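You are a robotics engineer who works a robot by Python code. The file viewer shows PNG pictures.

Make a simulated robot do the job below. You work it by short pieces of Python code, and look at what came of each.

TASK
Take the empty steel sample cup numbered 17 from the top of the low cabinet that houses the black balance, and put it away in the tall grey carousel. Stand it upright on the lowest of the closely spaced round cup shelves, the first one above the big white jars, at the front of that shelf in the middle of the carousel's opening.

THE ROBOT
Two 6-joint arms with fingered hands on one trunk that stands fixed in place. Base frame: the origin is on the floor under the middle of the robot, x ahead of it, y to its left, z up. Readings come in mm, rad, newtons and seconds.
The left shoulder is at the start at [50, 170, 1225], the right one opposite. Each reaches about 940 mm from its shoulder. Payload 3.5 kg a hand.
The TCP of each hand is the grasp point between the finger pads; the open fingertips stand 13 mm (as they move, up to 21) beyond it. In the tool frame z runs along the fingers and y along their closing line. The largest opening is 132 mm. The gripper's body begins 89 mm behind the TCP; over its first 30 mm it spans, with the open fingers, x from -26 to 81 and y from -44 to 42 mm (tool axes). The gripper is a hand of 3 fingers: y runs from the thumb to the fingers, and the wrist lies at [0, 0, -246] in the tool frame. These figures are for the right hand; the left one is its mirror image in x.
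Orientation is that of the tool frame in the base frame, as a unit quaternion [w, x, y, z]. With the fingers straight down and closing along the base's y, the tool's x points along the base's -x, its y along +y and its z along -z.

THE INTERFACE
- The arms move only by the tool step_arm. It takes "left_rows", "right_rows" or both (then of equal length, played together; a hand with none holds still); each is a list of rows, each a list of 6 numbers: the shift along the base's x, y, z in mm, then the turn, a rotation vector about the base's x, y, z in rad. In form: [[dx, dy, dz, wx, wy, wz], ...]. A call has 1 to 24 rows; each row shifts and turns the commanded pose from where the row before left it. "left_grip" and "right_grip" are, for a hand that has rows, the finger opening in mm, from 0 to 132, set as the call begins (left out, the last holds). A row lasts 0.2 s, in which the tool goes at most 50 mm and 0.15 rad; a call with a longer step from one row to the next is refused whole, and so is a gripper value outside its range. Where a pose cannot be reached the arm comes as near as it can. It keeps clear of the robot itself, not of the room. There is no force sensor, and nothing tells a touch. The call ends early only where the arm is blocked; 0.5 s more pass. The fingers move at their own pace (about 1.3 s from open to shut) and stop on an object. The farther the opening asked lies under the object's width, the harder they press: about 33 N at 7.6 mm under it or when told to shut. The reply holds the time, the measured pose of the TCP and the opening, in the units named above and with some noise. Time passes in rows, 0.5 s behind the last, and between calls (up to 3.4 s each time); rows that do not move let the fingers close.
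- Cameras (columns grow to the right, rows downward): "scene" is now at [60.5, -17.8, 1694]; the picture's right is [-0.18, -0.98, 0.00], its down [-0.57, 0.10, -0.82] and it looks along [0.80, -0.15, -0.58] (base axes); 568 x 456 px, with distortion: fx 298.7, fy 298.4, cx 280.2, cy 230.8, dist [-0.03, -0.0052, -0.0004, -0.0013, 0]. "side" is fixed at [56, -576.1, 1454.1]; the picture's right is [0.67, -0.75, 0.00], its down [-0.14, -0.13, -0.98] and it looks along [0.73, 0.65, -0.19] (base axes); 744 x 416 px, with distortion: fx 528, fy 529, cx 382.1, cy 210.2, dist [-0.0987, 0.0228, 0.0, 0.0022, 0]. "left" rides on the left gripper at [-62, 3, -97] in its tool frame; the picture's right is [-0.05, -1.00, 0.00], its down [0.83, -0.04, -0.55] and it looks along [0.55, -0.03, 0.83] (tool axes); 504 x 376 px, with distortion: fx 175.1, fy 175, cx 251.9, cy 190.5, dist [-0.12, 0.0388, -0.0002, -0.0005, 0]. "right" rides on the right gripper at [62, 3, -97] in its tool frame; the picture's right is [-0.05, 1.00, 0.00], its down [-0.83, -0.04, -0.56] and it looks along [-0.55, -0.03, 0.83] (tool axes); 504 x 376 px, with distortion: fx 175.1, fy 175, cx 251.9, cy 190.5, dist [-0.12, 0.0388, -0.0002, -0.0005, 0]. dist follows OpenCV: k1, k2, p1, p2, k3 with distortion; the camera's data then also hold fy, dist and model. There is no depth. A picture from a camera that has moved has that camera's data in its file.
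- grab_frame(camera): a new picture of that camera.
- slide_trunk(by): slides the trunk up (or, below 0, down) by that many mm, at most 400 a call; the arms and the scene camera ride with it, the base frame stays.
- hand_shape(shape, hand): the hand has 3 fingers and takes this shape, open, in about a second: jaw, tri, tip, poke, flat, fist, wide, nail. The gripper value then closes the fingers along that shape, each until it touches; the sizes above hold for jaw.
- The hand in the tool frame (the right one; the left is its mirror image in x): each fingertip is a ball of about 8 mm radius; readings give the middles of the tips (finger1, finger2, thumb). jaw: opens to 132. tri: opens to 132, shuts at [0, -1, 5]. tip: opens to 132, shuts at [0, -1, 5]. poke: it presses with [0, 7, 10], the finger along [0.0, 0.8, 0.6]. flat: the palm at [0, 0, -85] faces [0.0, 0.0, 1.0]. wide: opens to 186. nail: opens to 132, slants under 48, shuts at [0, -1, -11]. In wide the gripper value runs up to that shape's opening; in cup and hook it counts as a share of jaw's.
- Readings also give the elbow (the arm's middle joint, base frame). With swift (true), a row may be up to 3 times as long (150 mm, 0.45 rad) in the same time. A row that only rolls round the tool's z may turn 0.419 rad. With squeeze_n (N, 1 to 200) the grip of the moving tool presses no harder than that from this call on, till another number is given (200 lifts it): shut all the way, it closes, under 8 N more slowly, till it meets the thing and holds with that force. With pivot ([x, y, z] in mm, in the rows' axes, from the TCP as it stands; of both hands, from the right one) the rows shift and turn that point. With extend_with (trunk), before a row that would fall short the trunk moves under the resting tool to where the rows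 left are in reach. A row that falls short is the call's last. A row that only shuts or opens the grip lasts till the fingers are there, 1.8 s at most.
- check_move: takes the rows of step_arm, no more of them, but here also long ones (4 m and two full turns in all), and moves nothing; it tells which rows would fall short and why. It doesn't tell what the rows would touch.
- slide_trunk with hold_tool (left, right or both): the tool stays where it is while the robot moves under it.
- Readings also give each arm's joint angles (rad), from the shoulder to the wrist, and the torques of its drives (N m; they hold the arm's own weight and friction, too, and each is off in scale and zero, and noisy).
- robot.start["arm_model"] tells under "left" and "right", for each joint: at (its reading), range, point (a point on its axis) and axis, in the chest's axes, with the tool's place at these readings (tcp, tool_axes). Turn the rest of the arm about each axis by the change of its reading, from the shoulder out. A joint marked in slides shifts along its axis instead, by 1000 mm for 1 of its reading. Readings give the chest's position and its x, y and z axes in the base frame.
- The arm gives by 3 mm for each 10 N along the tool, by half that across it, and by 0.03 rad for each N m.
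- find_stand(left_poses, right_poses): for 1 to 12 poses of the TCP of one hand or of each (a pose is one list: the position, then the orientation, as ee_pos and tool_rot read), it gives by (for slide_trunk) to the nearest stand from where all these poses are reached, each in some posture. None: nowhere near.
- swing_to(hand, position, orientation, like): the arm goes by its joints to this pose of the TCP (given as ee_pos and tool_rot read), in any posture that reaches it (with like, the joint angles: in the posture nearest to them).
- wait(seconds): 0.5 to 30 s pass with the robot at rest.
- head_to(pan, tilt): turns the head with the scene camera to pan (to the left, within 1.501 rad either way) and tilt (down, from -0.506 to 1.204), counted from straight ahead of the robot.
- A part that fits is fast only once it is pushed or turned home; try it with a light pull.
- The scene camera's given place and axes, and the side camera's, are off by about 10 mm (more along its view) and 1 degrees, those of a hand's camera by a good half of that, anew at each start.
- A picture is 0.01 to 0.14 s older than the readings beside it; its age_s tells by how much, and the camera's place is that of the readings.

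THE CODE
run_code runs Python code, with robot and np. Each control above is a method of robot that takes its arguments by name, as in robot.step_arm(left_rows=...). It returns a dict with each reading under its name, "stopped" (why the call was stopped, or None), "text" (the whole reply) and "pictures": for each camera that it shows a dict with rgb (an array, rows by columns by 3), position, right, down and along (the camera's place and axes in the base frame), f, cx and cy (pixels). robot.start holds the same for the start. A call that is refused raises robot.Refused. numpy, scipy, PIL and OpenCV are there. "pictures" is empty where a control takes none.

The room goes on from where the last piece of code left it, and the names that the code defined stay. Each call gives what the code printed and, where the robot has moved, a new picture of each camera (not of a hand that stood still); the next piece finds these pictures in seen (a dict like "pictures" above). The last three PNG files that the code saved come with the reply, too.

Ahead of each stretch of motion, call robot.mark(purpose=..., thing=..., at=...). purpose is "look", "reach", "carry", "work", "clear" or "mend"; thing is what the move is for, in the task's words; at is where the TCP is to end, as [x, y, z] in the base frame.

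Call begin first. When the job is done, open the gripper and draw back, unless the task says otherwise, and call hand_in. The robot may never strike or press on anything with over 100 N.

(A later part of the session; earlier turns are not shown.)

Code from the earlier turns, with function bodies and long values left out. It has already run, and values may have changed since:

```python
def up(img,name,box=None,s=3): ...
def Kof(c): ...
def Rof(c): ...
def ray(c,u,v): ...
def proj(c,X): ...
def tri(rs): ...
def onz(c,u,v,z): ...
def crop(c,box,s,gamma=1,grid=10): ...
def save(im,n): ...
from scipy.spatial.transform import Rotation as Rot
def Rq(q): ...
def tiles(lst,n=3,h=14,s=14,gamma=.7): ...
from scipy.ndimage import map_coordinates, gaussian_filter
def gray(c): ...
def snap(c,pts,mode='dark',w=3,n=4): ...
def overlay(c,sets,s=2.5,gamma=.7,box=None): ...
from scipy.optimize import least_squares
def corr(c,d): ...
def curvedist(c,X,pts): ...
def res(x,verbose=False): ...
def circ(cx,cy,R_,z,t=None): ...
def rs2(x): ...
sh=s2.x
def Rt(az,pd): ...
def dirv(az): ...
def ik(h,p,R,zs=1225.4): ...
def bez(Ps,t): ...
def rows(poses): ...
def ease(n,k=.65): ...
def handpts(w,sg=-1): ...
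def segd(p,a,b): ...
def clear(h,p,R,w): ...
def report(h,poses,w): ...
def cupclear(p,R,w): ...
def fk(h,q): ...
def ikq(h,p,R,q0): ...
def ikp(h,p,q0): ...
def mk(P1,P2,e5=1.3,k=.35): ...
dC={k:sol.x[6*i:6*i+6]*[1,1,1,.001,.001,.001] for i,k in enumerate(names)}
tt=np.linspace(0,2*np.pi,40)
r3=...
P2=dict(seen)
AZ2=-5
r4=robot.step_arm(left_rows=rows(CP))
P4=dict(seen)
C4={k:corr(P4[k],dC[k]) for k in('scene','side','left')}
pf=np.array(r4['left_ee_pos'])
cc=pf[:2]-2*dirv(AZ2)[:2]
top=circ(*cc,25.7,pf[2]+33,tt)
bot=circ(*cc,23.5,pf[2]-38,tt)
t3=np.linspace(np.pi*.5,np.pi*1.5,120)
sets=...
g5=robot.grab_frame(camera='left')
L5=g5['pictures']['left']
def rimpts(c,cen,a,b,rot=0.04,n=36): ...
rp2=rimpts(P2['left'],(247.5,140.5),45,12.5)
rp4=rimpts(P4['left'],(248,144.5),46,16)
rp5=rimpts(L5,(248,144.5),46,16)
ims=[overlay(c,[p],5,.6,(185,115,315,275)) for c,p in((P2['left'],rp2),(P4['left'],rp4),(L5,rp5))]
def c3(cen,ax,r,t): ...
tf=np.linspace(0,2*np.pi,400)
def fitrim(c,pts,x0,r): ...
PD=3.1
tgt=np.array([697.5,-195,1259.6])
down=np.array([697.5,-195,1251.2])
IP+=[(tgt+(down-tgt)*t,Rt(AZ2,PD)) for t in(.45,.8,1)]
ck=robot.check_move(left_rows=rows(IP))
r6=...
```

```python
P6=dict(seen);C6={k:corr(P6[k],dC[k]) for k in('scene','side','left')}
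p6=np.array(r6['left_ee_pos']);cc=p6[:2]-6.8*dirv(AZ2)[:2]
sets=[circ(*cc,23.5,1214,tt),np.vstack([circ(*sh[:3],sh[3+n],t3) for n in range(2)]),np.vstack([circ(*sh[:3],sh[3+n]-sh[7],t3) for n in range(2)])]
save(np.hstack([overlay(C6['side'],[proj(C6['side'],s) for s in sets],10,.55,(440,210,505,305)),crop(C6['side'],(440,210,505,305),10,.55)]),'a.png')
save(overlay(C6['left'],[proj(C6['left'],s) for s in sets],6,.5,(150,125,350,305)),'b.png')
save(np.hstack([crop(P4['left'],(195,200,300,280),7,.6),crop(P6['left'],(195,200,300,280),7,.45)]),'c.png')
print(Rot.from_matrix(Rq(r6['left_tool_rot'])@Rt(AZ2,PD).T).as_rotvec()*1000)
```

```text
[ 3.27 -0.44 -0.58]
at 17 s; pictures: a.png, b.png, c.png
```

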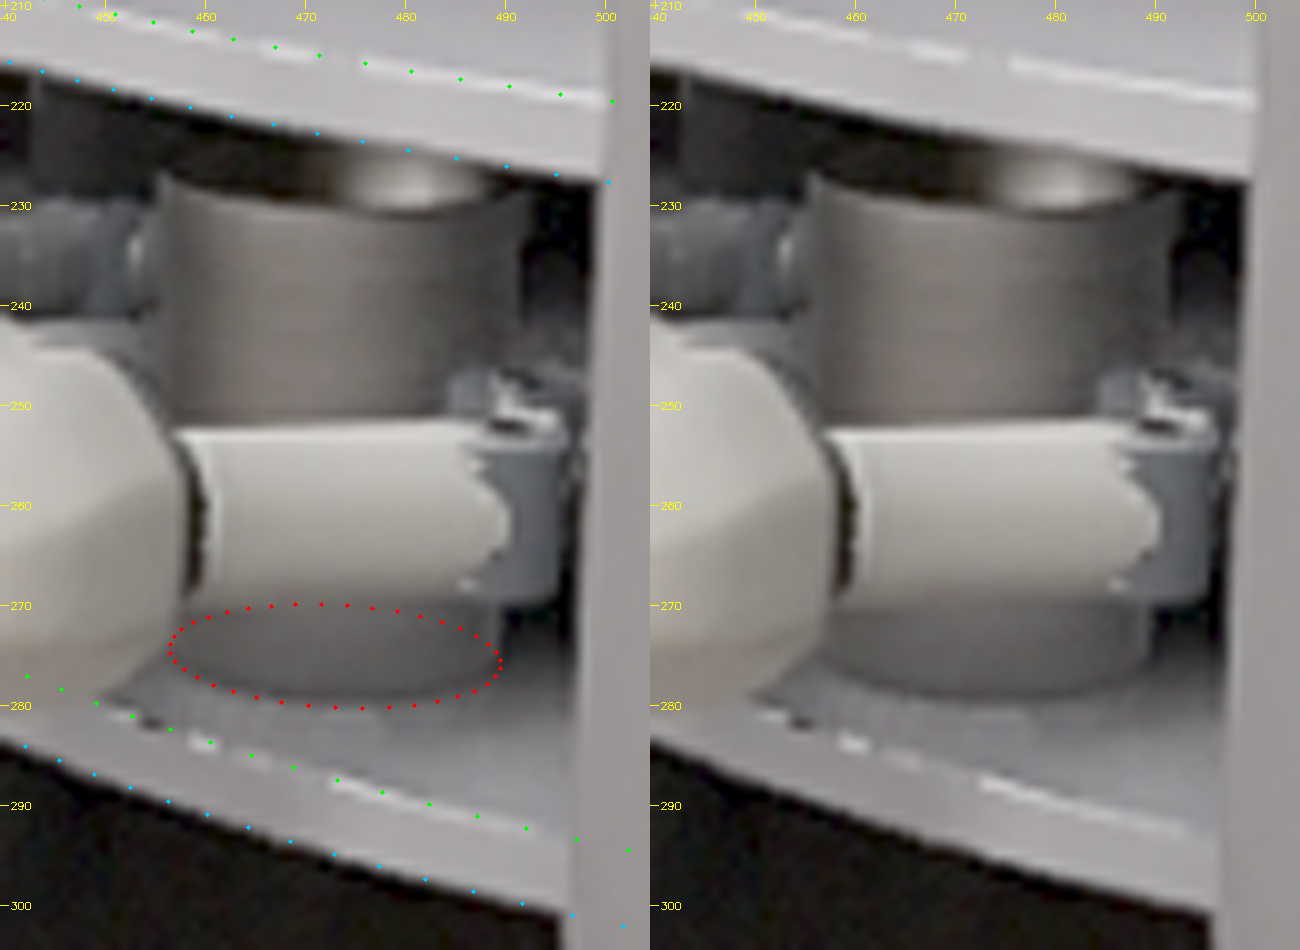

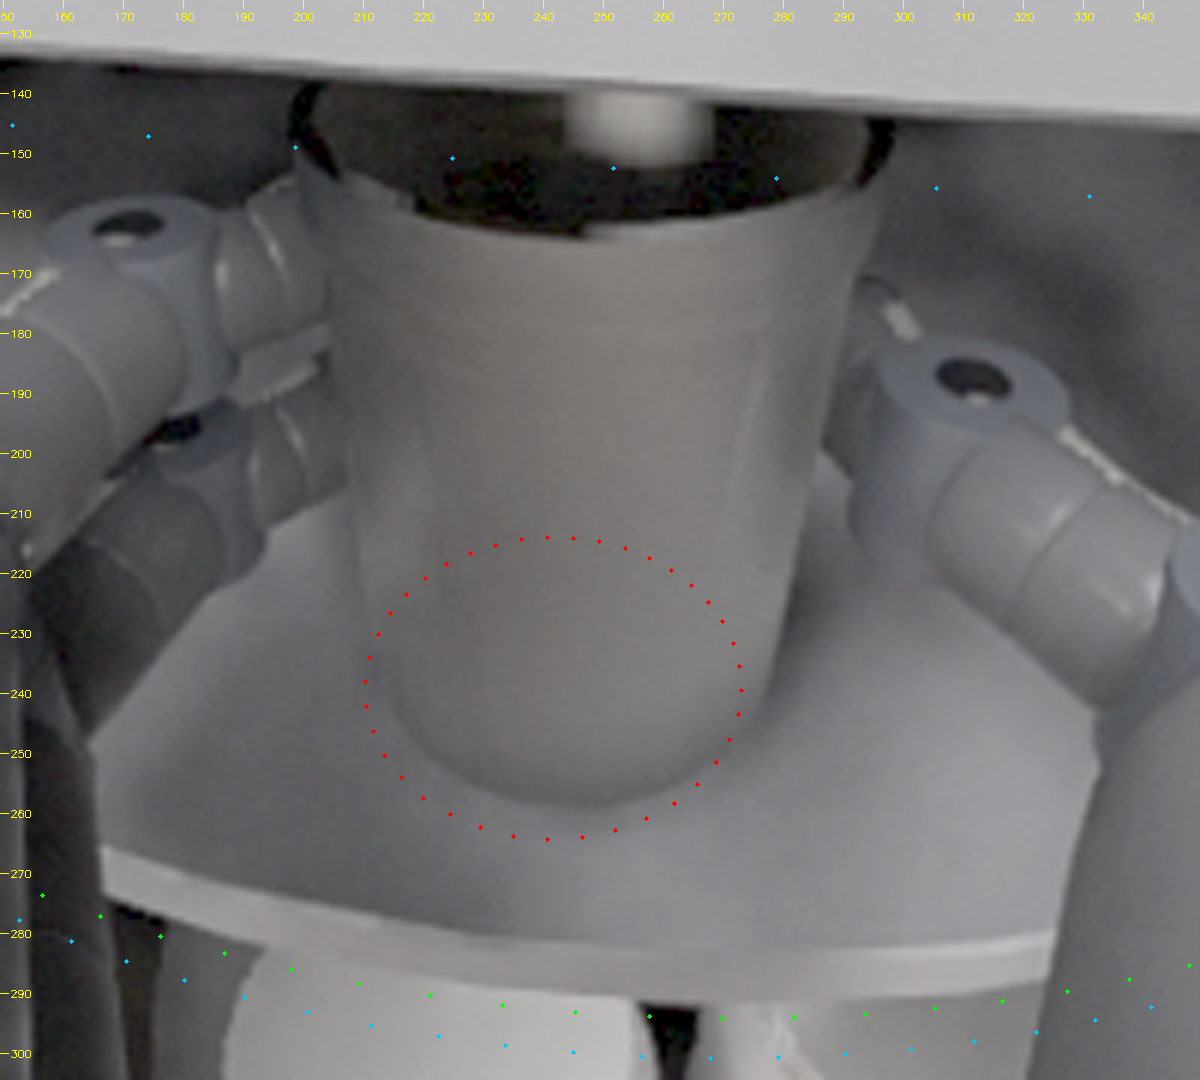

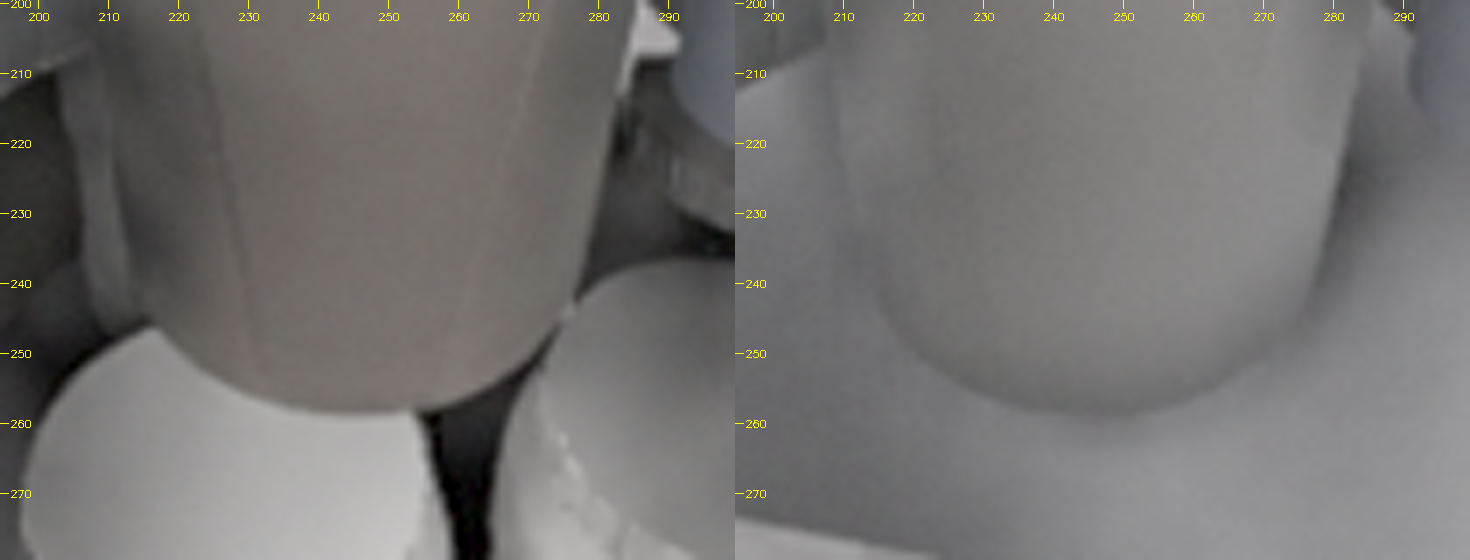

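```python
end=np.array([545,-182,1256.])
OP=[(p6+(end-p6)*t,Rt(AZ2+10*max(0,(t-.35)/.65)**1.5,PD)) for t in ease(9,.8)]
print([(round(ik('left',p,R)[1]),round(clear('left',p,R,80)[0])) for p,R in OP])
ck=robot.check_move(left_rows=rows(OP));print(ck['text'])
robot.mark(purpose="clear",thing="steel sample cup 17",at=[float(a) for a in end])
r7=robot.step_arm(left_rows=[[0,0,-1,0,0,0],[0]*6,[0]*6],left_grip=80)
print(r7['left_ee_pos'],r7['left_width'],r7['left_fingertips'],r7['stopped'])
if r7['left_width']>70 and r7['stopped'] is None and 'every row is in reach' in ck['text']:
    r8=robot.step_arm(left_rows=rows(OP));print(r8['text'],r8['stopped'])
```

```text
[(528, 63), (524, 61), (516, 58), (501, 57), (481, 54), (465, 53), (456, 53), (452, 55), (451, 58), (451, 60)]
every row is in reach
left fingertips at the last pose, as now bent (base frame): [[549.0, -154.0, 1267.0], [547.0, -154.0, 1243.0], [551.0, -211.0, 1255.0]]
[694.2, -195.5, 1249.9] 77.9 [[-11.3, 47.6, 4.3], [12.1, 48.2, 4.6], [0.1, -49.4, 3.9]] None
time: 21.0
left_ee_pos: [545.7, -184.7, 1252.6]
left_tool_rot: [0.687, -0.031, 0.726, 0.029]
left_width: 77.9
left_shape: jaw
left_fingertips: [[-11.3, 47.6, 4.3], [12.1, 48.2, 4.6], [0.1, -49.4, 3.9]]
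left_joint angles: [-0.981, 1.665, 0.0, 0.031, 1.686, 1.075, -0.136]
left_joint torques: [-0.85, 9.31, 0.12, 3.96, -0.94, 0.0, -0.22]
left_elbow: [242.1, -120.4, 1260.9]
right_ee_pos: [334.4, -510.5, 1000.3]
right_tool_rot: [0.0, 0.423, 0.906, 0.001]
right_width: 132.0
right_shape: jaw
right_fingertips: [[12.3, 73.9, 4.5], [-11.8, 73.8, 5.3], [-0.5, -75.3, 3.8]]
right_joint angles: [0.876, 1.621, 0.0, 0.023, 0.002, -1.621, -1.574]
right_joint torques: [-0.15, 10.48, -0.06, 1.35, 0.08, 0.05, -0.15]
right_elbow: [267.6, -433.0, 1241.3]
left joints allow a turn about the tool's z of: [2.793, -3.142]
trunk travel left (down, up): [-710.0, 0.0]
chest position: [0.4, -1.2, 1226.0]
chest axes: [[1.0, 0.0, -0.0004], [0.0, 1.0, 0.0009], [0.0004, -0.0009, 1.0]]
head pan, tilt: [-0.178, 0.614] None
at 21 s; pictures: scene, left, side
```

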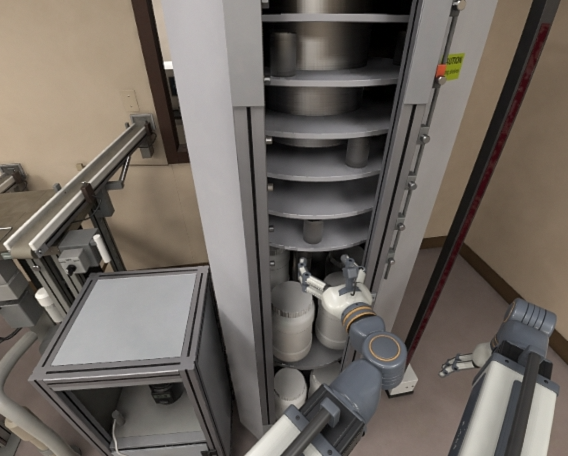

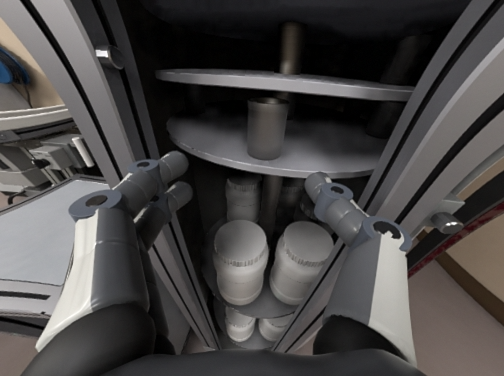

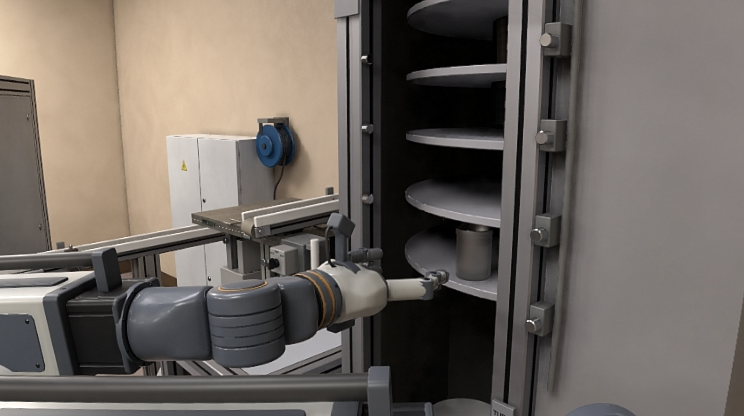

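```python
P8=dict(seen);C8={k:corr(P8[k],dC[k]) for k in('scene','side','left')}
cc=np.array([688,-194.5])
sets=[circ(*cc,23.5,1214,tt),circ(*cc,25.5,1285,tt)]
a=overlay(C8['side'],[proj(C8['side'],s) for s in sets],7,.6,(435,210,510,305))
b=overlay(C8['left'],[proj(C8['left'],s) for s in sets],7,.6,(230,85,305,180))
c=overlay(C8['scene'],[proj(C8['scene'],s) for s in sets],7,.6,(280,180,355,275))
save(np.hstack([a,b,c]),'a.png')
mid=np.array([577.5,-180.5]);u=np.array([28.3,279.7]);u/=np.linalg.norm(u)
print('off the opening middle',(cc-mid)@u,'centre from shelf edge',sh[2]-np.linalg.norm(cc-sh[:2]))
```

```text
off the opening middle -2.8053052780707333 centre from shelf edge 42.061969811129444
at 21 s; pictures: a.png
```

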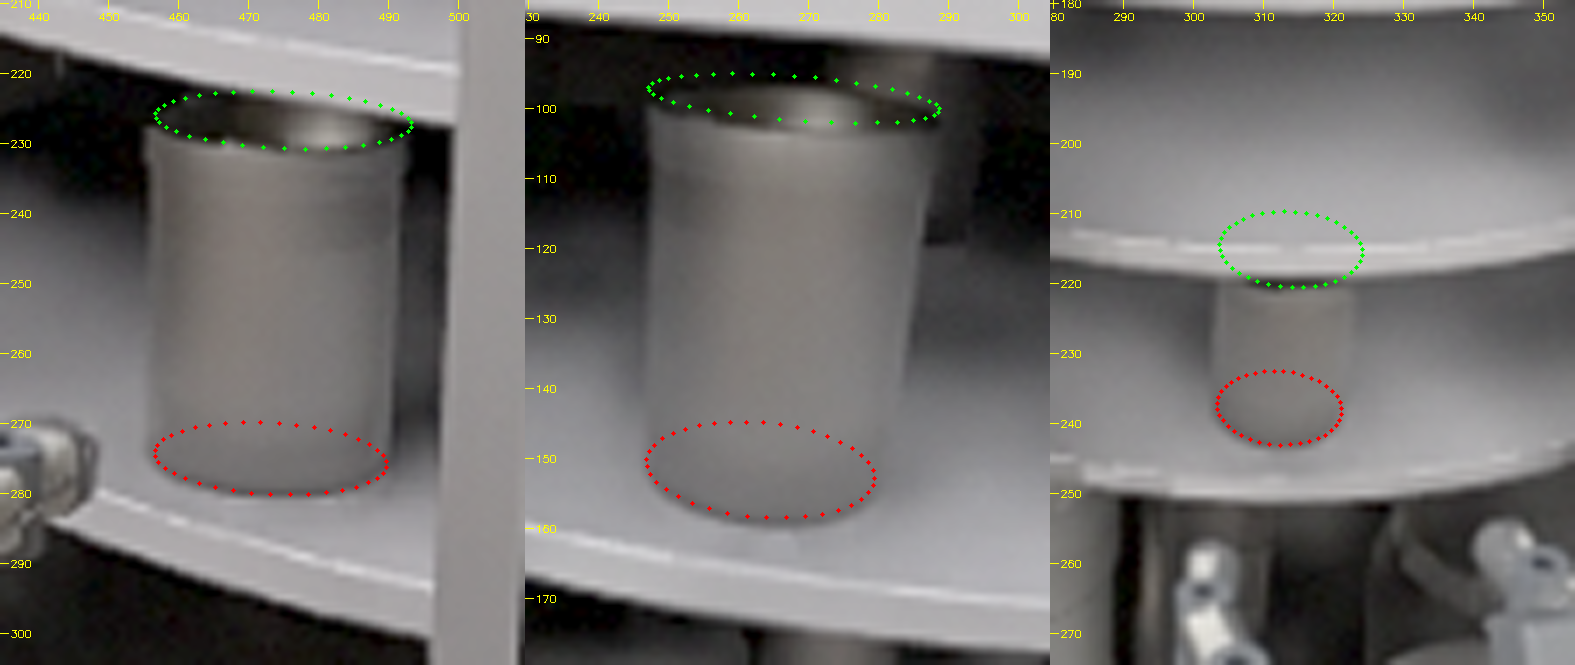

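Request:
hand_in()

```text
Handed in.
```

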